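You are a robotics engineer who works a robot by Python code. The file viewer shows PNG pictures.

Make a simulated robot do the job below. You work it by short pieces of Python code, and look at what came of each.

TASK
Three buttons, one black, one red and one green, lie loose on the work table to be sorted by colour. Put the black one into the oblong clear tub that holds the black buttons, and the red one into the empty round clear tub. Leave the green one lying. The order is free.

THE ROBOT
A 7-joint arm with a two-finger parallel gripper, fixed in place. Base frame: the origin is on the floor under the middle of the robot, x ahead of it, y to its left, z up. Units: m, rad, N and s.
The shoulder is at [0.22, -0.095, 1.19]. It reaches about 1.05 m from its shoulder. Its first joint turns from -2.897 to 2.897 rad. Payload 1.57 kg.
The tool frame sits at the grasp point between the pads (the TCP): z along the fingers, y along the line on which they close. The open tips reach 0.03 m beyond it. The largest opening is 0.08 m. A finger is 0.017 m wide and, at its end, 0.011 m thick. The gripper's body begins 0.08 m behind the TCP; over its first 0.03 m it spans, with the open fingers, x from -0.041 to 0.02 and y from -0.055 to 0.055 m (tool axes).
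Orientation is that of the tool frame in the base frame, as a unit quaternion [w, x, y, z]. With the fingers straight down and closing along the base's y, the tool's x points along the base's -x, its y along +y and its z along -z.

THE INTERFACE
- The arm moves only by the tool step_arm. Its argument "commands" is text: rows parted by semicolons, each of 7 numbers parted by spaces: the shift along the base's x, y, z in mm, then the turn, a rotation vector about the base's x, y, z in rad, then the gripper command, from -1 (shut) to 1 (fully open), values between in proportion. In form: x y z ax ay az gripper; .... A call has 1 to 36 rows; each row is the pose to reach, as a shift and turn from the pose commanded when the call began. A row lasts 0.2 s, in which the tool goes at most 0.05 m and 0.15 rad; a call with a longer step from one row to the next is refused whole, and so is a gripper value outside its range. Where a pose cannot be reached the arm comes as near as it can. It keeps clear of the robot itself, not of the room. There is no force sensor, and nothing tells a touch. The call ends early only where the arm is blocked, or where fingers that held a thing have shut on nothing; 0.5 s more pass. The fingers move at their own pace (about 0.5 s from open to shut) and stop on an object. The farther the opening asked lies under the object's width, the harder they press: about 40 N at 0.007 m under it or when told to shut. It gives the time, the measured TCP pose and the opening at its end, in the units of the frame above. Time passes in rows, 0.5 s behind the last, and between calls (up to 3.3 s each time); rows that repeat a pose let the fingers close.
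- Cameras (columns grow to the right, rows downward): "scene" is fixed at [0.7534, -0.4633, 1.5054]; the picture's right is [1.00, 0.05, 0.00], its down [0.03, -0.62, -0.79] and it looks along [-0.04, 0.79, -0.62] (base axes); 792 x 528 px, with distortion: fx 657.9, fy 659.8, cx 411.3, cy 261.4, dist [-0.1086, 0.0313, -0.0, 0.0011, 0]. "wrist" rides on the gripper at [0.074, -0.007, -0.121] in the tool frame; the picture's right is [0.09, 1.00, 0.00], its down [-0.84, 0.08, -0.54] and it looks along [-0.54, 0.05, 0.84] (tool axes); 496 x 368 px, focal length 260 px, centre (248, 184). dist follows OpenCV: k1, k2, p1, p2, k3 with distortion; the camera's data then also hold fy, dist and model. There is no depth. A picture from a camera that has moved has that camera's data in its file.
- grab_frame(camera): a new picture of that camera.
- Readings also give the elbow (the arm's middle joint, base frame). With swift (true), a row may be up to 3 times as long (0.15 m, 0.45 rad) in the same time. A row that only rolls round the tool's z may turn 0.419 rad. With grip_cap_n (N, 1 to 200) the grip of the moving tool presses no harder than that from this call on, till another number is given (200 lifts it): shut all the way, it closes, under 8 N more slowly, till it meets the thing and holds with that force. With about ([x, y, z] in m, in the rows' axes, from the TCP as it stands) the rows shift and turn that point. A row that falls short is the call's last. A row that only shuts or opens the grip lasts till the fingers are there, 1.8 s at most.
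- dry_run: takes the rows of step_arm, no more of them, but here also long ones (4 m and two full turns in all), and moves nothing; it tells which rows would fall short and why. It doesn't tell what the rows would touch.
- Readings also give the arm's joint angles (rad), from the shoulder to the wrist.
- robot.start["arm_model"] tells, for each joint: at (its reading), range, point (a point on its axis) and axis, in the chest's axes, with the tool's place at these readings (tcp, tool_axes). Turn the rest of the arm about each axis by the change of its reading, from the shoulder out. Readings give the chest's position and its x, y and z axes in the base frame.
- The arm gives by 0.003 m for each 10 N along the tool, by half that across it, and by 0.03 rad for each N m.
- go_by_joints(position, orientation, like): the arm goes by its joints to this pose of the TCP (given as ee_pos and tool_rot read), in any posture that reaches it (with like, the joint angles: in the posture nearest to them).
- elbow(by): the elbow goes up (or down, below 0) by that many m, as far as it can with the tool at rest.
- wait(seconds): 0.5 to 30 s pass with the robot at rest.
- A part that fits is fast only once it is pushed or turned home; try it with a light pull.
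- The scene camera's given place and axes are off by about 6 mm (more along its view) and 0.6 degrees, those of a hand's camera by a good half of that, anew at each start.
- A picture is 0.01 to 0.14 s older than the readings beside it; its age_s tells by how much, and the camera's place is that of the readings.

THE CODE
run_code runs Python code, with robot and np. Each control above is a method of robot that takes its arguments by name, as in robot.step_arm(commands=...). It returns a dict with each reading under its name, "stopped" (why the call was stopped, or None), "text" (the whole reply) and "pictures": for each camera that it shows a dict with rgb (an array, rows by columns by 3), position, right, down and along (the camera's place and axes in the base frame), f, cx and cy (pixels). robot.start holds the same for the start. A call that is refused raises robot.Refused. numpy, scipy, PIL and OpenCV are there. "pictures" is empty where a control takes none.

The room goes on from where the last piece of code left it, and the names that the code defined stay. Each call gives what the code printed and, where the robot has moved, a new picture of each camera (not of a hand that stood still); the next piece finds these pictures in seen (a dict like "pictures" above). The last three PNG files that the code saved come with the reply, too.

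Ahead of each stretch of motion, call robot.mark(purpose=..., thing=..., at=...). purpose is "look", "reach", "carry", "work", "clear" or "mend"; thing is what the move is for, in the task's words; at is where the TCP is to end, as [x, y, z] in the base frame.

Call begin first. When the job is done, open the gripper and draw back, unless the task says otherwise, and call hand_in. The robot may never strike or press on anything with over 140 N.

Request:
begin()

```text
The code runs in /workdir/runs/start0.
time_s: 0.0
ee_pos: [0.3168, 0.4515, 1.1083]
tool_rot: [0.0, 0.0, 1.0, 0.0]
finger_gap: 0.0801
joint angles: [-1.449, 0.48, -0.072, 1.805, -0.223, 1.002, 1.091]
elbow: [0.2524, 0.1375, 1.5554]
chest position: [0.2206, 0.0001, 1.1897]
chest axes: [[1.0, -0.0002, -0.0007], [0.0002, 1.0, -0.0006], [0.0007, 0.0006, 1.0]]
at 0 s; pictures: scene, wrist
```

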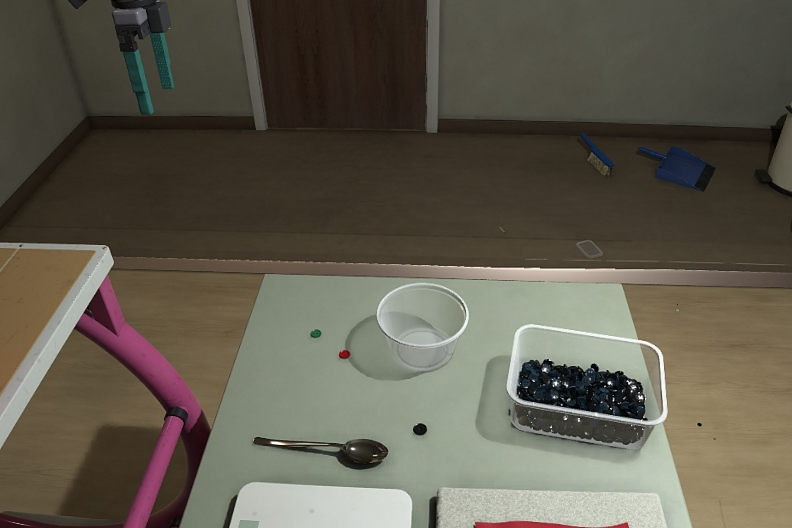

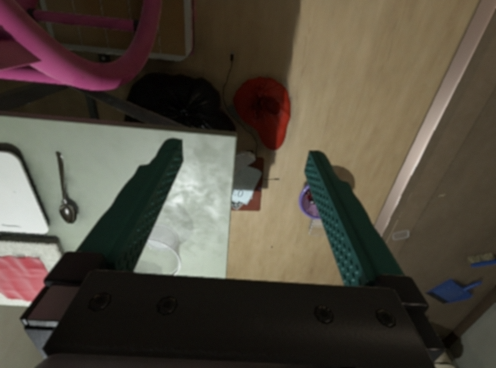

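```python
from PIL import Image
import cv2
s=robot.start
print({k:v for k,v in s.items() if k not in('pictures','text')})
for c,p in s['pictures'].items():
    print(c,{k:v for k,v in p.items() if k!='rgb'})
im=Image.fromarray(s['pictures']['scene']['rgb'])
im.crop((240,260,700,500)).resize((1840,960),Image.BICUBIC).save('a.png')
Image.fromarray(s['pictures']['wrist']['rgb']).resize((1488,1104),Image.BICUBIC).save('b.png')
```

```text
{'stopped': None, 'time_s': 0.0, 'ee_pos': [0.3168, 0.4515, 1.1083], 'tool_rot': [0.0, 0.0, 1.0, 0.0], 'finger_gap': 0.0801, 'joint angles': [-1.449, 0.48, -0.072, 1.805, -0.223, 1.002, 1.091], 'elbow': [0.2524, 0.1375, 1.5554], 'chest position': [0.2206, 0.0001, 1.1897], 'chest axes': [[1.0, -0.0002, -0.0007], [0.0002, 1.0, -0.0006], [0.0007, 0.0006, 1.0]], 'arm_model': {'at': [-1.4495, 0.48084, -0.07086, 1.80415, -0.22393, 1.00199, 1.09083], 'range': [[-2.86234, 2.86234], [-1.46608, 2.05949], [-2.56563, 2.56563], [0.03491, 2.56563], [-2.86234, 2.86234], [-2.86234, 2.86234], [-3.00197, 3.00197]], 'point': [[-0.0007, -0.0956, -0.1494], [-0.0008, -0.0957, 0.0006], [0.0064, -0.0359, 0.1162], [0.0305, 0.1389, 0.3673], [0.0541, 0.2564, 0.3174], [0.096, 0.4503, 0.1462], [0.0961, 0.4504, 0.0762]], 'axis': [[0.0007, 0.0006, -1.0], [-0.9926, 0.121, -0.0006], [0.0554, 0.4586, 0.8869], [-0.9825, 0.1831, -0.0333], [0.16, 0.7399, -0.6534], [-0.7678, 0.4002, -0.5004], [0.0007, 0.0008, -1.0]], 'slides': [False, False, False, False, False, False, False], 'tcp': [0.0962, 0.4505, -0.0788], 'tool_axes': [[-1.0, 0.0, -0.0007], [0.0, 1.0, 0.0008], [0.0007, 0.0008, -1.0]]}}
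scene {'position': array([ 0.7534, -0.4633,  1.5054]), 'right': array([0.999 , 0.0454, 0.    ]), 'down': array([ 0.028 , -0.6169, -0.7866]), 'along': array([-0.0357,  0.7858, -0.6175]), 'f': 657.9, 'cx': 411.3, 'cy': 261.4, 'fy': 659.8, 'dist': array([-0.1086,  0.0313, -0.    ,  0.0011,  0.    ]), 'model': 'radial', 'age_s': 0.112}
wrist {'position': array([0.2436, 0.444 , 1.23  ]), 'right': array([-0.0922,  0.9958,  0.0015]), 'down': array([0.8377, 0.0768, 0.5408]), 'along': array([ 0.5384,  0.0511, -0.8411]), 'f': 259.9, 'cx': 248.0, 'cy': 184.0, 'age_s': 0.11}
at 0 s; pictures: a.png, b.png
```

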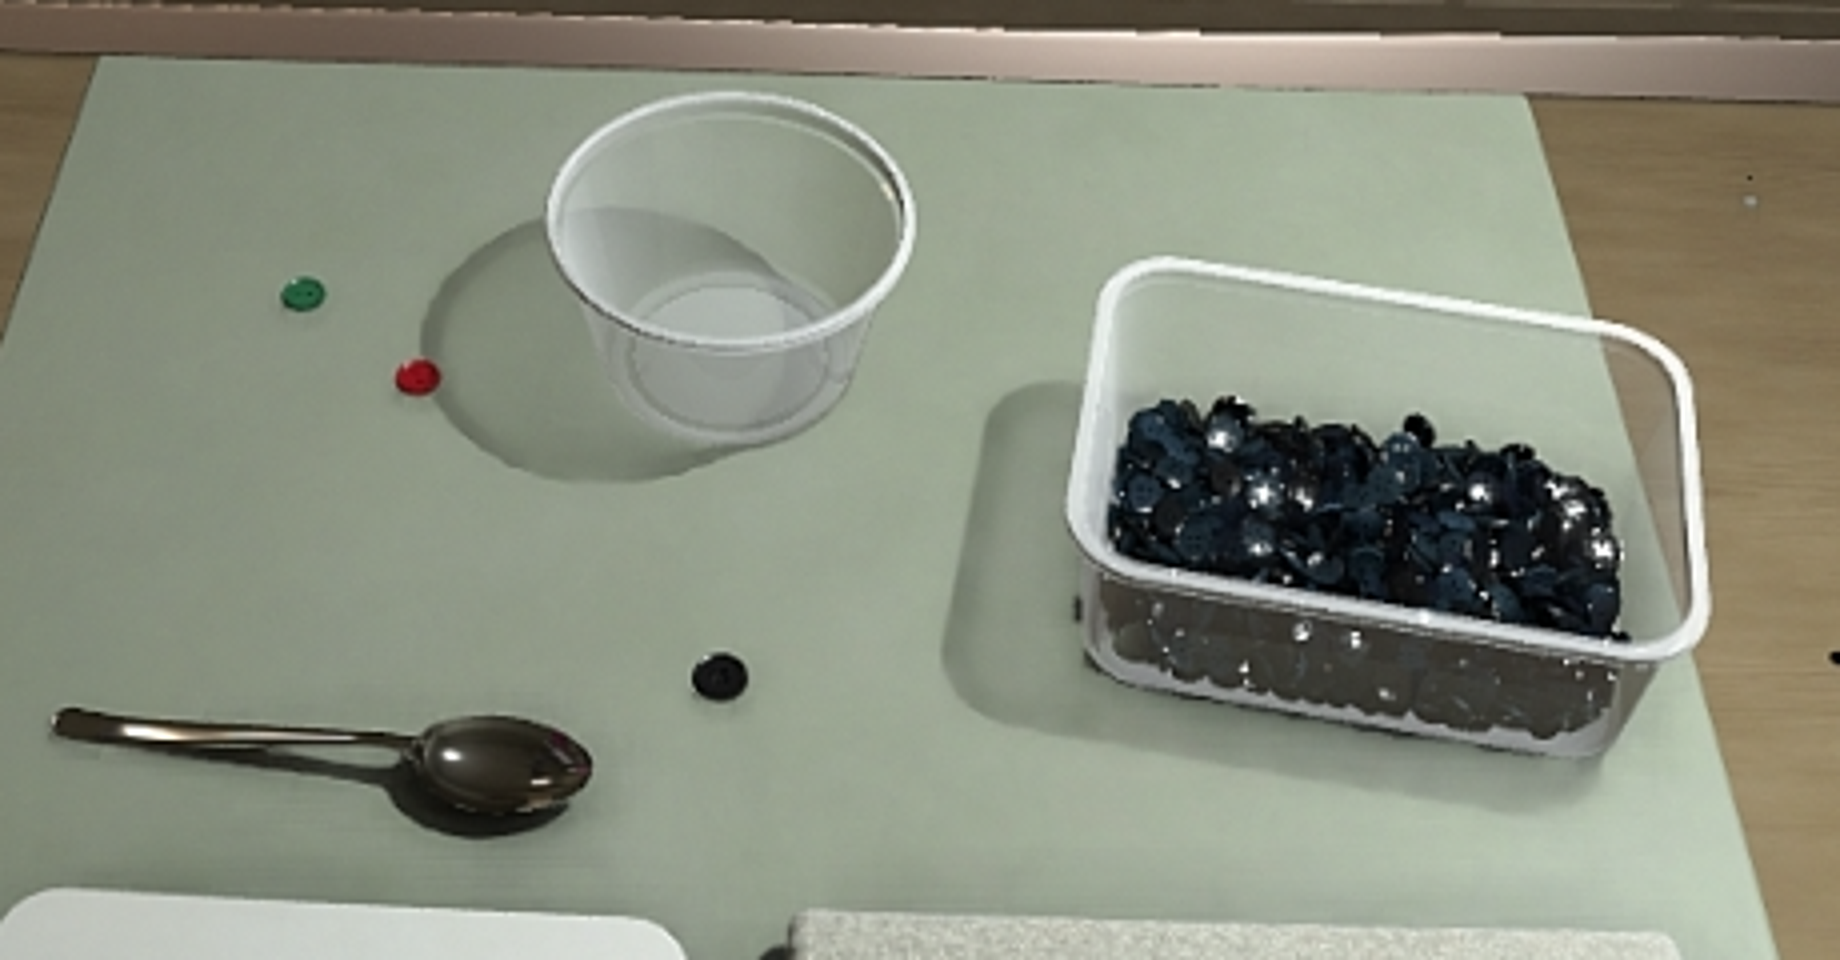

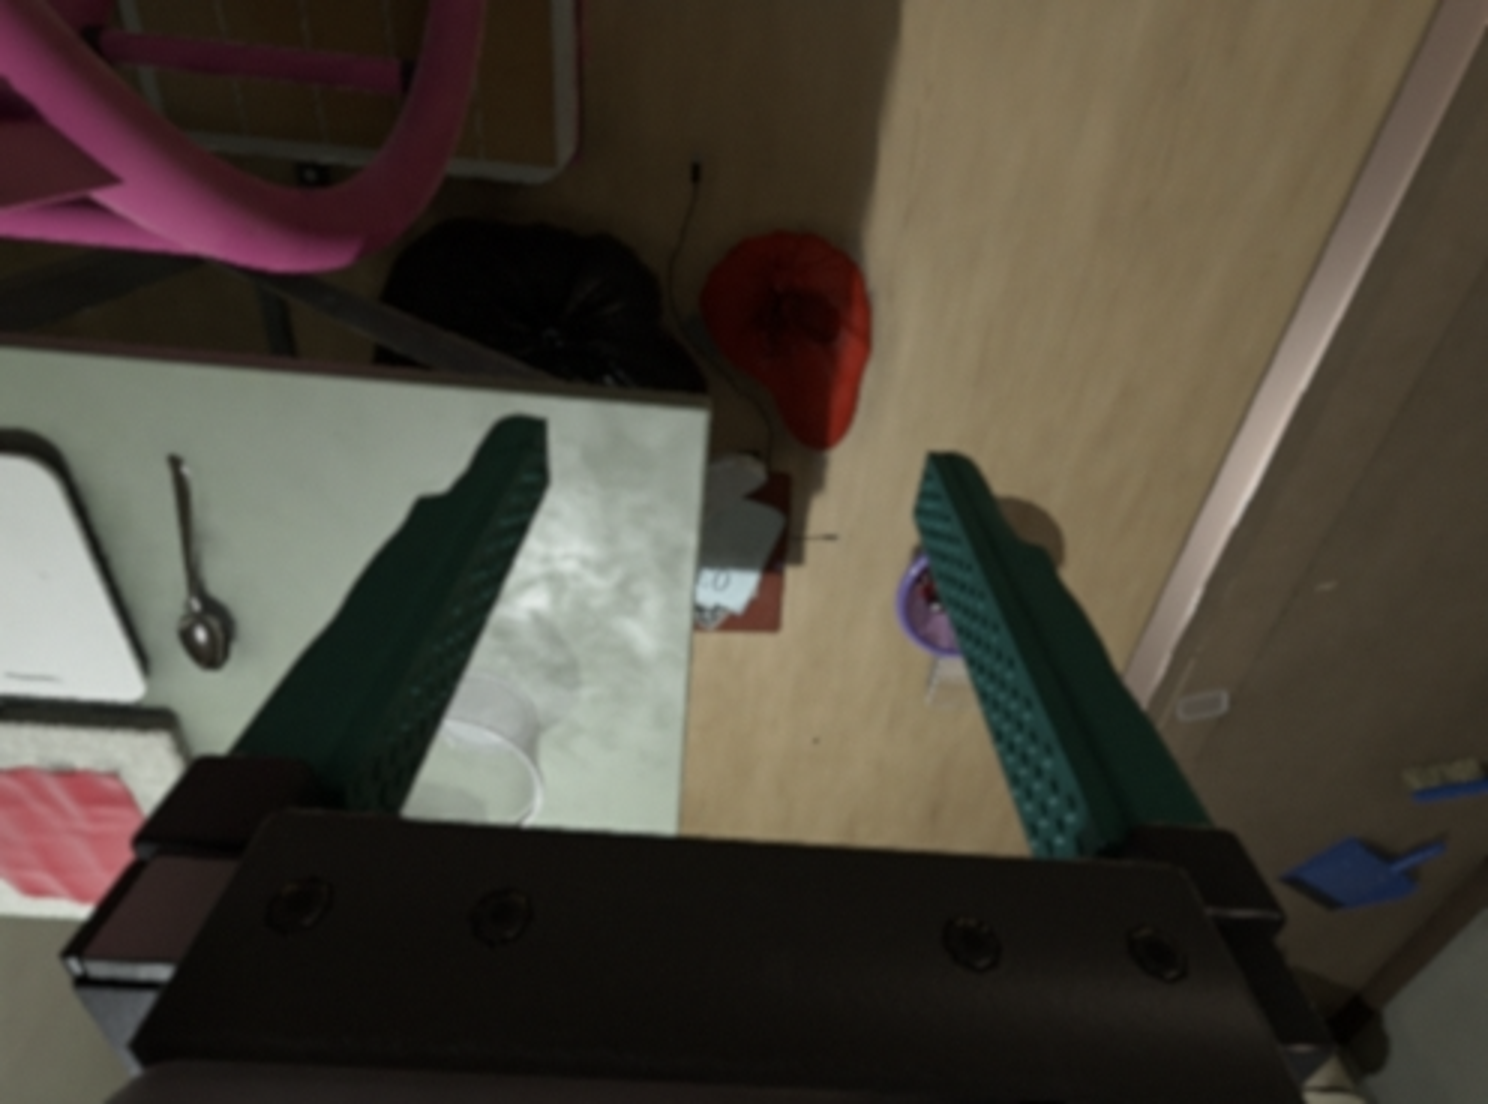

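```python
def ray(p,u,v):
    if 'dist' in p:
        K=np.array([[p['f'],0,p['cx']],[0,p['fy'],p['cy']],[0,0,1]])
        x,y=cv2.undistortPoints(np.array([[[u,v]]],float),K,np.array(p['dist']))[0,0]
    else:
        x,y=(u-p['cx'])/p['f'],(v-p['cy'])/p['f']
    d=x*np.array(p['right'])+y*np.array(p['down'])+np.array(p['along'])
    return np.array(p['position']),d/np.linalg.norm(d)
def proj(p,X):
    X=np.atleast_2d(X)-np.array(p['position'])
    x=X@p['right'];y=X@p['down'];z=X@p['along']
    x=x/z;y=y/z
    if 'dist' in p:
        k1,k2,p1,p2,k3=p['dist'];r2=x*x+y*y;k=1+k1*r2+k2*r2*r2
        x,y=x*k+2*p1*x*y+p2*(r2+2*x*x),y*k+p1*(r2+2*y*y)+2*p2*x*y
    return np.stack([p['cx']+p['f']*x,p['cy']+p.get('fy',p['f'])*y],1)
def tri(rs):
    A=np.zeros((3,3));b=np.zeros(3)
    for o,d in rs:
        M=np.eye(3)-np.outer(d,d);A+=M;b+=M@o
    X=np.linalg.solve(A,b)
    return X,[np.linalg.norm(np.cross(X-o,d)) for o,d in rs]
def onz(p,u,v,z):
    o,d=ray(p,u,v);return o+d*(z-o[2])/d[2]
np.set_printoptions(precision=4,suppress=True)
S0=s['pictures']['scene'];W0=s['pictures']['wrist']
def A(u,v):return (240+(u+.5)/4-.5,260+(v+.5)/4-.5)
def B(u,v):return ((u+.5)/3-.5,(v+.5)/3-.5)
for n,a,b in [('corner',(99,56),(709,408)),('handle',(52,720),(177,456)),('tip',(592,768),(213,670))]:
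    print(n,tri([ray(S0,*A(*a)),ray(W0,*B(*b))]))
print(proj(S0,[[.3168,.4515-.045,1.0783],[.3168,.4515+.045,1.0783]]))
print(proj(W0,[[.3168,.4515-.04,1.0783],[.3168,.4515+.04,1.0783]])*3)
im.crop((60,0,220,130)).resize((1280,1040),Image.BICUBIC).save('a.png')
```

```text
corner (array([0.4424, 0.4413, 0.7542]), [np.float64(0.003677911517761243), np.float64(0.0036779115177613207)])
handle (array([0.5069, 0.0845, 0.752 ]), [np.float64(0.0001930015335345714), np.float64(0.00019300153353463836)])
tip (array([0.6946, 0.0654, 0.7618]), [np.float64(0.0033914754398118086), np.float64(0.0033914754398117375)])
[[146.6809 118.9155]
 [167.153   93.9171]]
[[558.4881 442.5241]
 [929.5633 473.439 ]]
at 0 s; pictures: a.png
```

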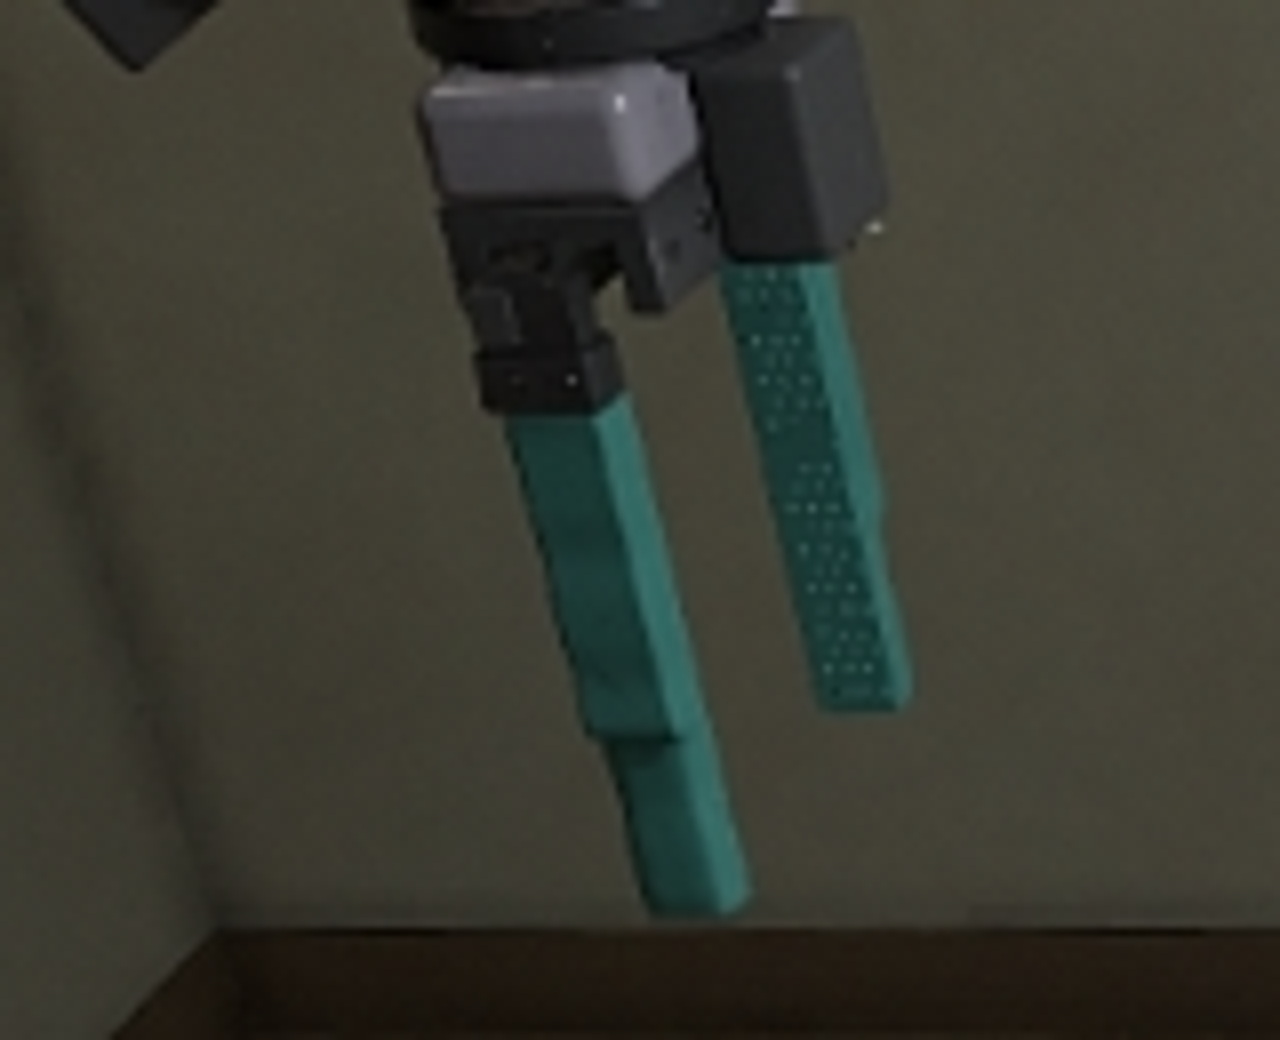

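```python
for dv in (0,5):
  print('dv',dv)
  for n,a,b in [('corner',(99,56),(709,408)),('handle',(52,720),(177,456)),('tip',(592,768),(213,670))]:
    u,v=A(*a);print(n,tri([ray(S0,u,v+dv),ray(W0,*B(*b))]))
  for n,a in [('green',(303,294)),('red',(417,377)),('redL',(395,378)),('redR',(440,378)),('black',(720,677)),('blL',(692,677)),('blR',(748,677)),('round bottom',(730,358)),('rbL',(607,358)),('rbR',(853,358)),('ob nearL',(1090,670)),('ob nearR',(1610,765))]:
    u,v=A(*a);print(n,onz(S0,u,v+dv,.752))
  for z in (.81,.82,.83):
    print(z,[onz(S0,A(*a)[0],A(*a)[1]+dv,z)[:2] for a in [(546,218),(916,220),(730,90),(730,350)]])
    print('   ',[onz(S0,A(*a)[0],A(*a)[1]+dv,z)[:2] for a in [(1108,248),(1690,335),(1715,675),(1058,565)]])
```

```text
dv 0
corner (array([0.4424, 0.4413, 0.7542]), [np.float64(0.003677911517761243), np.float64(0.0036779115177613207)])
handle (array([0.5069, 0.0845, 0.752 ]), [np.float64(0.0001930015335345714), np.float64(0.00019300153353463836)])
tip (array([0.6946, 0.0654, 0.7618]), [np.float64(0.0033914754398118086), np.float64(0.0033914754398117375)])
green [0.5618 0.2992 0.752 ]
red [0.6142 0.2552 0.752 ]
redL [0.6056 0.2542 0.752 ]
redR [0.6233 0.2551 0.752 ]
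black [0.7388 0.1153 0.752 ]
blL [0.7289 0.1149 0.752 ]
blR [0.7486 0.1158 0.752 ]
round bottom [0.7372 0.2714 0.752 ]
rbL [0.6884 0.2692 0.752 ]
rbR [0.786  0.2736 0.752 ]
ob nearL [0.8694 0.1237 0.752 ]
ob nearR [1.0468 0.0883 0.752 ]
0.81 [array([0.6645, 0.2869]), array([0.8082, 0.2922]), array([0.7335, 0.3674]), array([0.7383, 0.2189])]
    [array([0.8818, 0.2796]), array([1.0976, 0.2405]), array([1.0672, 0.0824]), array([0.8527, 0.1223])]
0.82 [array([0.6658, 0.2761]), array([0.8075, 0.2814]), array([0.7338, 0.3555]), array([0.7385, 0.2091])]
    [array([0.8799, 0.2689]), array([1.0927, 0.2303]), array([1.0627, 0.0745]), array([0.8513, 0.1139])]
0.83 [array([0.6671, 0.2653]), array([0.8067, 0.2705]), array([0.7341, 0.3435]), array([0.7388, 0.1993])]
    [array([0.8781, 0.2582]), array([1.0877, 0.2202]), array([1.0582, 0.0667]), array([0.8498, 0.1055])]
dv 5
corner (array([0.4437, 0.4399, 0.7455]), [np.float64(0.0011557881720786645), np.float64(0.0011557881720788512)])
handle (array([0.5084, 0.0803, 0.7472]), [np.float64(0.0015106294267859049), np.float64(0.0015106294267859068)])
tip (array([0.6964, 0.0616, 0.7578]), [np.float64(0.001482030461583696), np.float64(0.001482030461583671)])
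green [0.5636 0.2877 0.752 ]
red [0.6155 0.2444 0.752 ]
redL [0.607  0.2435 0.752 ]
redR [0.6246 0.2444 0.752 ]
black [0.7391 0.1067 0.752 ]
blL [0.7293 0.1063 0.752 ]
blR [0.7489 0.1072 0.752 ]
round bottom [0.7376 0.2605 0.752 ]
rbL [0.6892 0.2583 0.752 ]
rbR [0.786  0.2626 0.752 ]
ob nearL [0.8688 0.115  0.752 ]
ob nearR [1.045  0.0801 0.752 ]
0.81 [array([0.6655, 0.2756]), array([0.808 , 0.2809]), array([0.7339, 0.3547]), array([0.7387, 0.2088])]
    [array([0.8809, 0.2685]), array([1.095, 0.23 ]), array([1.0651, 0.0742]), array([0.8522, 0.1136])]
0.82 [array([0.6668, 0.265 ]), array([0.8072, 0.2702]), array([0.7342, 0.343 ]), array([0.7389, 0.1991])]
    [array([0.8791, 0.2579]), array([1.0901, 0.22  ]), array([1.0607, 0.0665]), array([0.8508, 0.1053])]
0.83 [array([0.6681, 0.2543]), array([0.8064, 0.2595]), array([0.7345, 0.3312]), array([0.7391, 0.1895])]
    [array([0.8772, 0.2474]), array([1.0852, 0.21  ]), array([1.0562, 0.0588]), array([0.8493, 0.097 ])]
at 0 s; pictures: none, as the robot has not moved
```

```python
from scipy.spatial.transform import Rotation as Rot
cmd=np.array(s['ee_pos'],float)
def row(d,rv=(0,0,0),g=1):
    return ' '.join('%.2f'%(1000*x) for x in d)+' '+' '.join('%.4f'%x for x in rv)+' %.3f'%g
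keys=[(.615,.25,.88),(.615,.25,.78),(.615,.25,.89),(.737,.265,.89),(.737,.265,.79),(.737,.265,.89),(.739,.11,.88),(.739,.11,.78),(.739,.11,.89),(.95,.16,.89),(.95,.16,.83)]
r=robot.dry_run(commands=';'.join(row(np.array(k)-cmd) for k in keys))
print(r['text'])
print(onz(S0,110,247+5,1.04))
```

```text
every row is in reach
[0.3657 0.1307 1.04  ]
at 0 s; pictures: scene, wrist
```

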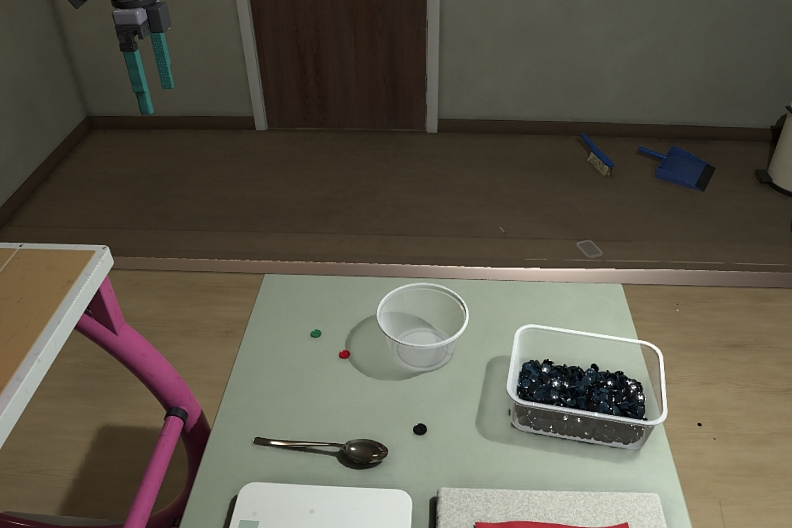

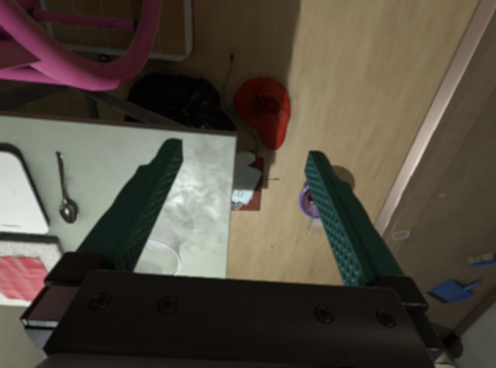

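```python
from scipy.interpolate import BSpline
gcur=1.0
log=[]
def path(pts,vmax=0.04,nmin=3):
    """smooth B-spline from cmd through control points pts, eased in and out"""
    P=np.vstack([cmd]+[np.array(p,float) for p in pts]);n=len(P);k=min(2,n-1)
    t=np.r_[np.zeros(k),np.linspace(0,1,n-k+1),np.ones(k)]
    C=BSpline(t,P,k)(np.linspace(0,1,600))
    L=np.r_[0,np.cumsum(np.linalg.norm(np.diff(C,axis=0),axis=1))]
    N=max(nmin,int(np.ceil(L[-1]*1.5/vmax)))
    u=np.arange(1,N+1)/N;ss=(3*u**2-2*u**3)*L[-1]
    return np.stack([np.interp(ss,L,C[:,i]) for i in range(3)],1)
def run(Q,G,**kw):
    global cmd,gcur
    r=robot.step_arm(commands=';'.join(row(q-cmd,g=g) for q,g in zip(Q,G)),**kw)
    cmd=np.array(Q[-1],float);gcur=G[-1]
    print('cmd',cmd,'\n',r['text'],'\nstopped',r['stopped'])
    log.append(r);return r
def go(pts,g=None,vmax=0.04,nmin=3,**kw):
    Q=path(pts,vmax,nmin);g=gcur if g is None else g
    G=gcur+(g-gcur)*np.clip(np.arange(1,len(Q)+1)/(0.7*len(Q)),0,1)
    return run(Q,G,**kw)
def avg(cam,n=6):
    ps=[robot.grab_frame(camera=cam)['pictures'][cam] for i in range(n)]
    p=dict(ps[-1]);p['rgb']=np.mean([q['rgb'].astype(float) for q in ps],0);return p
def show(p,box=None,k=3,name='a.png',gam=1):
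    im=Image.fromarray((255*(np.clip(p['rgb'],0,255)/255.)**gam).astype(np.uint8))
    if box: im=im.crop(box)
    im.resize((im.width*k,im.height*k),Image.BICUBIC).save(name)
W0=avg('wrist');S0=avg('scene')
robot.mark(purpose='reach',thing='red button',at=[0.615,0.25,0.78])
r=go([(.53,.305,1.02),(.595,.26,.885)],g=0.0,vmax=0.046)
W1=avg('wrist');S1=avg('scene')
show(W1)
```

```text
cmd [0.595 0.26  0.885] 
 time_s: 4.0
ee_pos: [0.5944, 0.2608, 0.888]
tool_rot: [0.0, -0.001, 1.0, -0.001]
finger_gap: 0.0401
joint angles: [-0.787, 0.81, -0.033, 1.976, -0.044, 0.41, 0.602]
elbow: [0.4611, 0.1472, 1.4588]
joints allow a turn about the tool's z of: [3.665, -4.363]
chest position: [0.2209, -0.0001, 1.1896]
chest axes: [[1.0, 0.0, -0.0009], [0.0, 1.0, -0.0003], [0.0009, 0.0003, 1.0]] 
stopped None
at 4 s; pictures: scene, wrist, a.png
```

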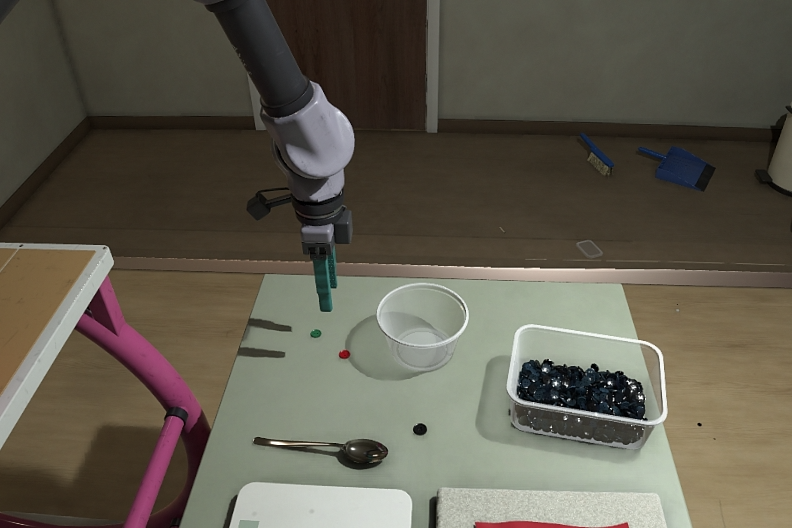

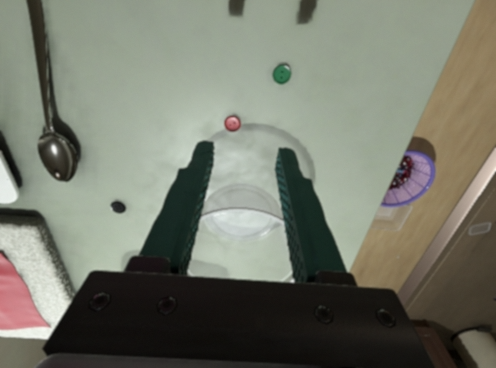

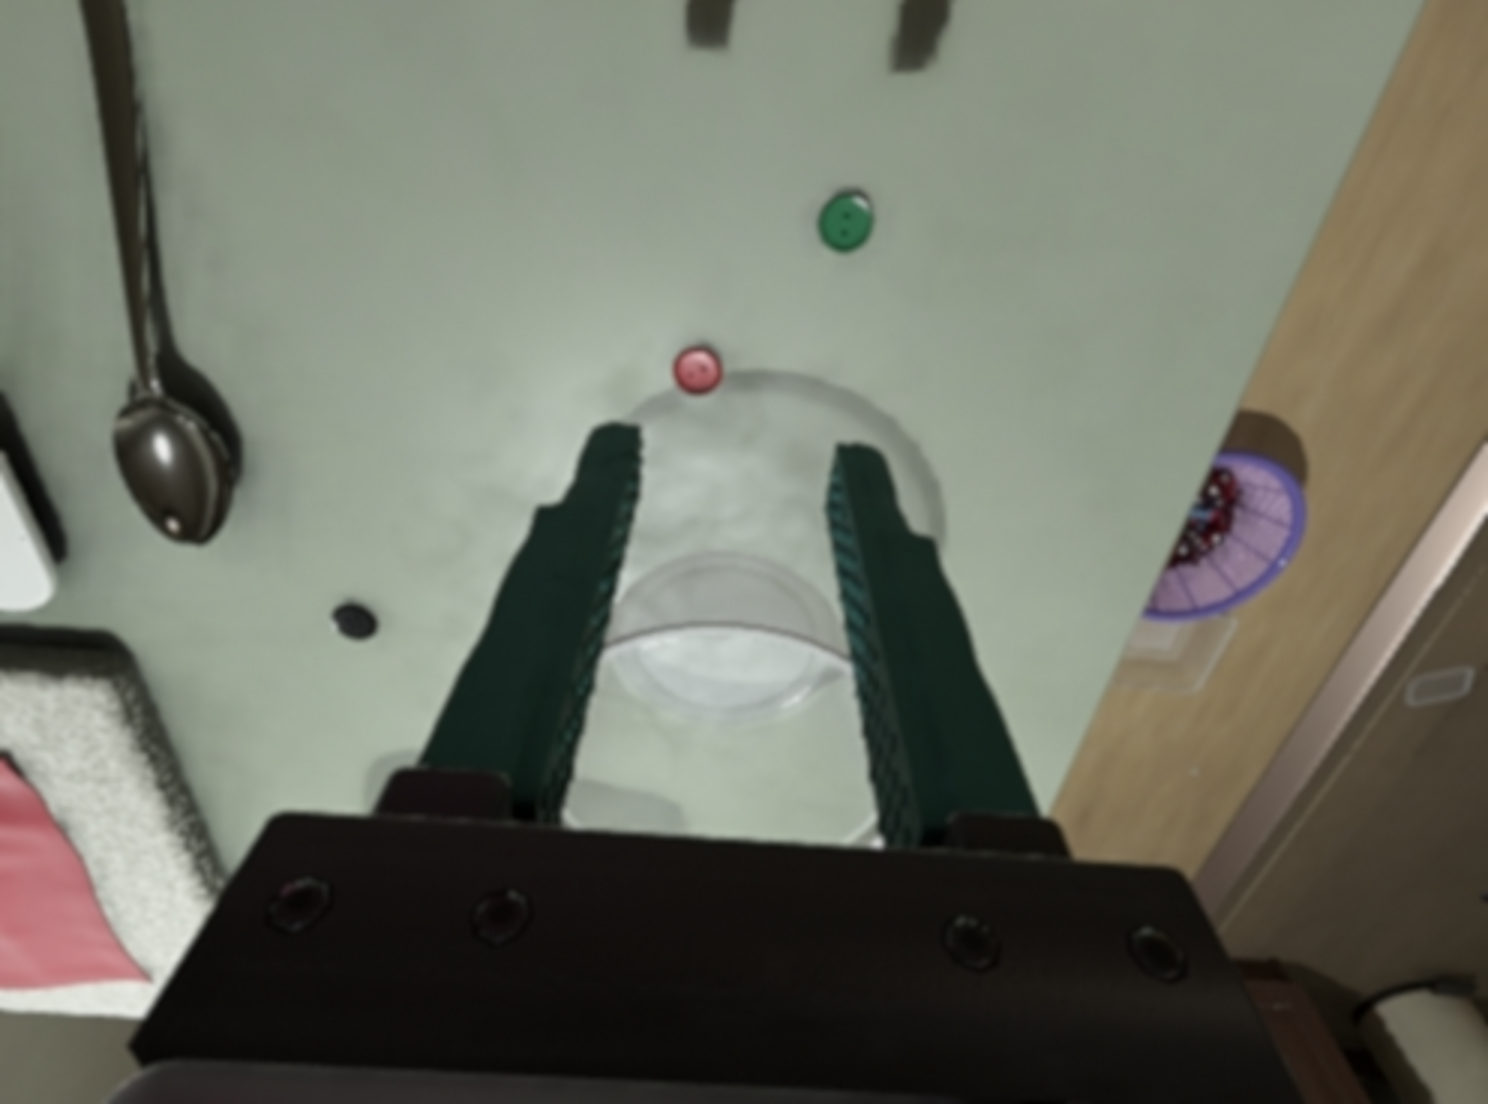

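```python
print({k:v for k,v in W1.items() if k!='rgb'})
for dv in (0,5):
  for n,a,b in [('green',(303,294),(846,221)),('red',(417,377),(698,370)),('black',(720,677),(354,620)),('tip',(592,768),(197,544)),('bottom',(730,358),(722,640))]:
    u,v=A(*a);print(dv,n,tri([ray(S0,u,v+dv),ray(W1,*B(*b))]))
print('tip',tri([ray(W0,*B(213,670)),ray(W1,*B(197,544))]))
am=s['arm_model']
def fk(r):
    q=np.array(r['joint angles']);p=np.array(am['tcp']);R=np.array(am['tool_axes']).T
    for i in range(6,-1,-1):
        a=np.array(am['axis'][i]);a/=np.linalg.norm(a);M=Rot.from_rotvec(a*(q[i]-am['at'][i])).as_matrix();o=np.array(am['point'][i])
        p=o+M@(p-o);R=M@R
    C=np.array(r['chest axes']).T
    return np.array(r['chest position'])+C@p,C@R
print(fk(s)[0],fk(r)[0])
e=np.array(r['ee_pos'])
print(proj(S1,[e+[dx,dy,-.03] for dy in(-.031,-.02,.02) for dx in(-.0085,.0085)]))
print(proj(W1,[e+[dx,dy,-.03] for dy in(-.02,.02) for dx in(-.0085,.0085)]))
show(S1,(230,240,390,370),8,'a.png')
show(W1,(150,100,350,200),8,'b.png',0.7)
show(W0,(150,100,350,200),8,'c.png',0.7)
```

```text
{'position': array([0.5198, 0.2523, 1.0078]), 'right': array([-0.0934,  0.9956, -0.0012]), 'down': array([0.8362, 0.0791, 0.5426]), 'along': array([ 0.5404,  0.0496, -0.84  ]), 'f': 259.9, 'cx': 248.0, 'cy': 184.0, 'age_s': 0.108}
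0 green (array([0.562 , 0.2868, 0.7624]), [np.float64(0.00294184929838959), np.float64(0.002941849298389496)])
0 red (array([0.6129, 0.2463, 0.7588]), [np.float64(0.0032397522335692263), np.float64(0.0032397522335692376)])
0 black (array([0.7357, 0.1113, 0.7533]), [np.float64(0.003959797140834893), np.float64(0.00395979714083488)])
0 tip (array([0.695 , 0.0649, 0.7635]), [np.float64(0.002803302960356512), np.float64(0.0028033029603562977)])
0 bottom (array([0.7339, 0.2649, 0.7526]), [np.float64(0.005381001830654626), np.float64(0.005381001830654534)])
5 green (array([0.5623, 0.2876, 0.7513]), [np.float64(0.0013446147739019896), np.float64(0.0013446147739020842)])
5 red (array([0.6142, 0.2452, 0.7502]), [np.float64(0.0013015648198535278), np.float64(0.0013015648198533422)])
5 black (array([0.7375, 0.108 , 0.7484]), [np.float64(0.001906147797395322), np.float64(0.001906147797395505)])
5 tip (array([0.6966, 0.0611, 0.759 ]), [np.float64(0.0012412664526968618), np.float64(0.001241266452696829)])
5 bottom (array([0.736 , 0.2635, 0.7462]), [np.float64(0.0024036520105159436), np.float64(0.0024036520105159263)])
tip (array([0.6992, 0.057 , 0.7534]), [np.float64(0.0005135942557814935), np.float64(0.0005135942557814254)])
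[0.3175 0.4501 1.1108] [0.594  0.2591 0.8885]
[[317.5705 314.6716]
 [329.1887 315.0643]
 [318.7382 309.5469]
 [330.2556 309.9299]
 [322.8266 291.6476]
 [333.9903 291.9978]]
[[219.8383 140.5413]
 [218.9336 164.5988]
 [283.6929 146.1164]
 [279.391  169.5991]]
at 4 s; pictures: a.png, b.png, c.png
```

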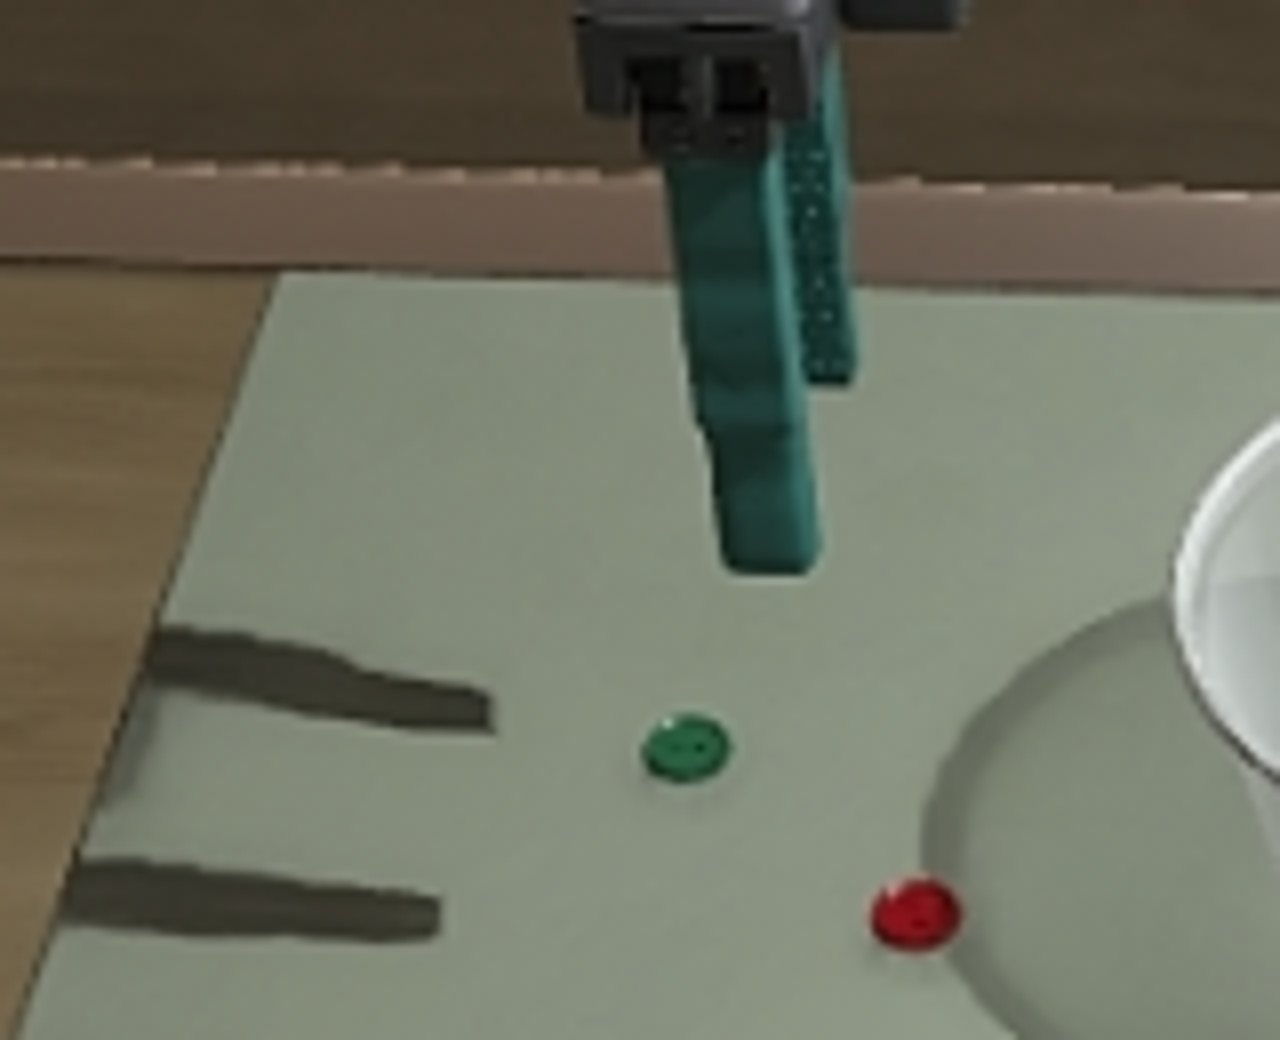

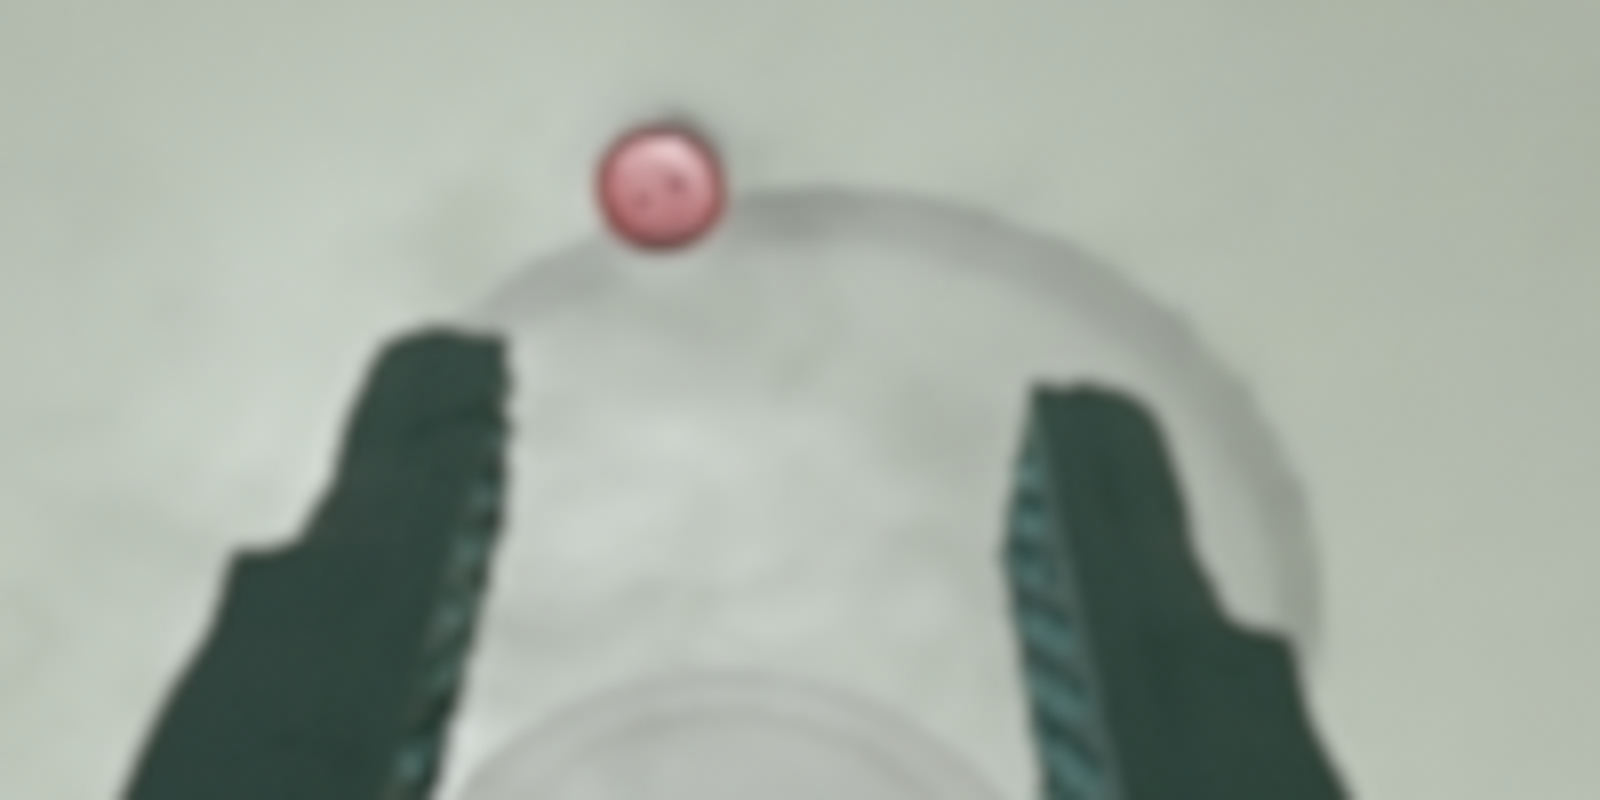

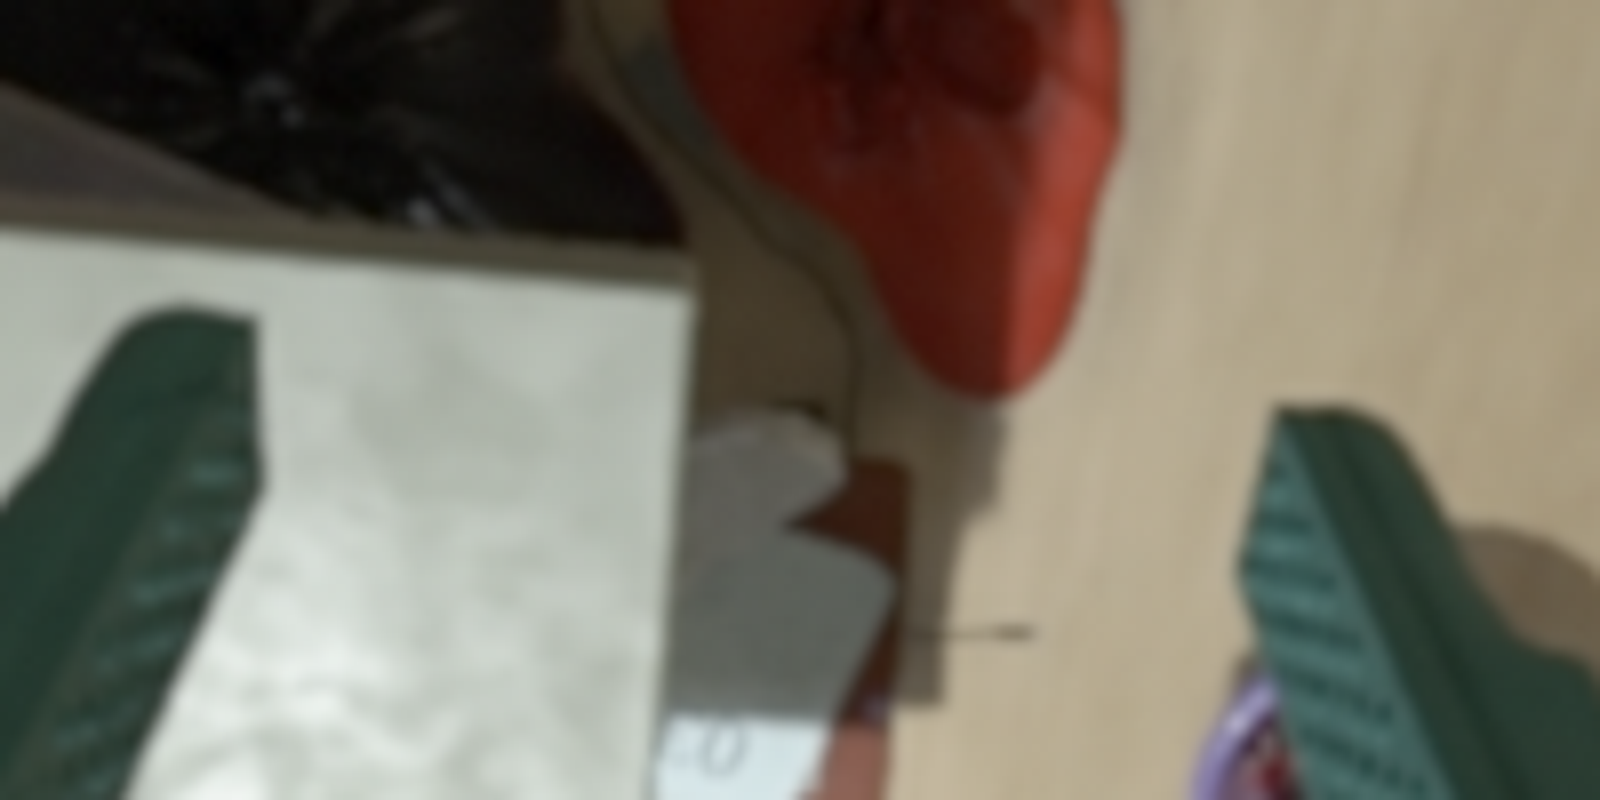

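```python
r=go([(.615,.248,.845),(.615,.248,.798)],vmax=0.035)
W2=avg('wrist');S2=avg('scene')
print({k:v for k,v in W2.items() if k!='rgb'},fk(r)[0])
show(W2)
show(S2,(270,280,390,390),10,'b.png')
show(W2,(150,60,350,200),8,'c.png',0.7)
```

```text
cmd [0.615 0.248 0.798] 
 time_s: 5.2
ee_pos: [0.6155, 0.2476, 0.8007]
tool_rot: [0.0, -0.001, 1.0, -0.001]
finger_gap: 0.0401
joint angles: [-0.731, 1.002, -0.019, 1.892, -0.016, 0.286, 0.593]
elbow: [0.5105, 0.1615, 1.3883]
joints allow a turn about the tool's z of: [3.665, -4.538]
chest position: [0.221, 0.0, 1.1896]
chest axes: [[1.0, 0.0, -0.001], [0.0, 1.0, -0.0004], [0.001, 0.0004, 1.0]] 
stopped None
{'position': array([0.5404, 0.2405, 0.9199]), 'right': array([-0.0941,  0.9956, -0.0009]), 'down': array([0.836 , 0.0795, 0.5429]), 'along': array([ 0.5405,  0.0503, -0.8399]), 'f': 259.9, 'cx': 248.0, 'cy': 184.0, 'age_s': 0.085} [0.6143 0.2464 0.8014]
at 5 s; pictures: scene, wrist, a.png, b.png, c.png
```

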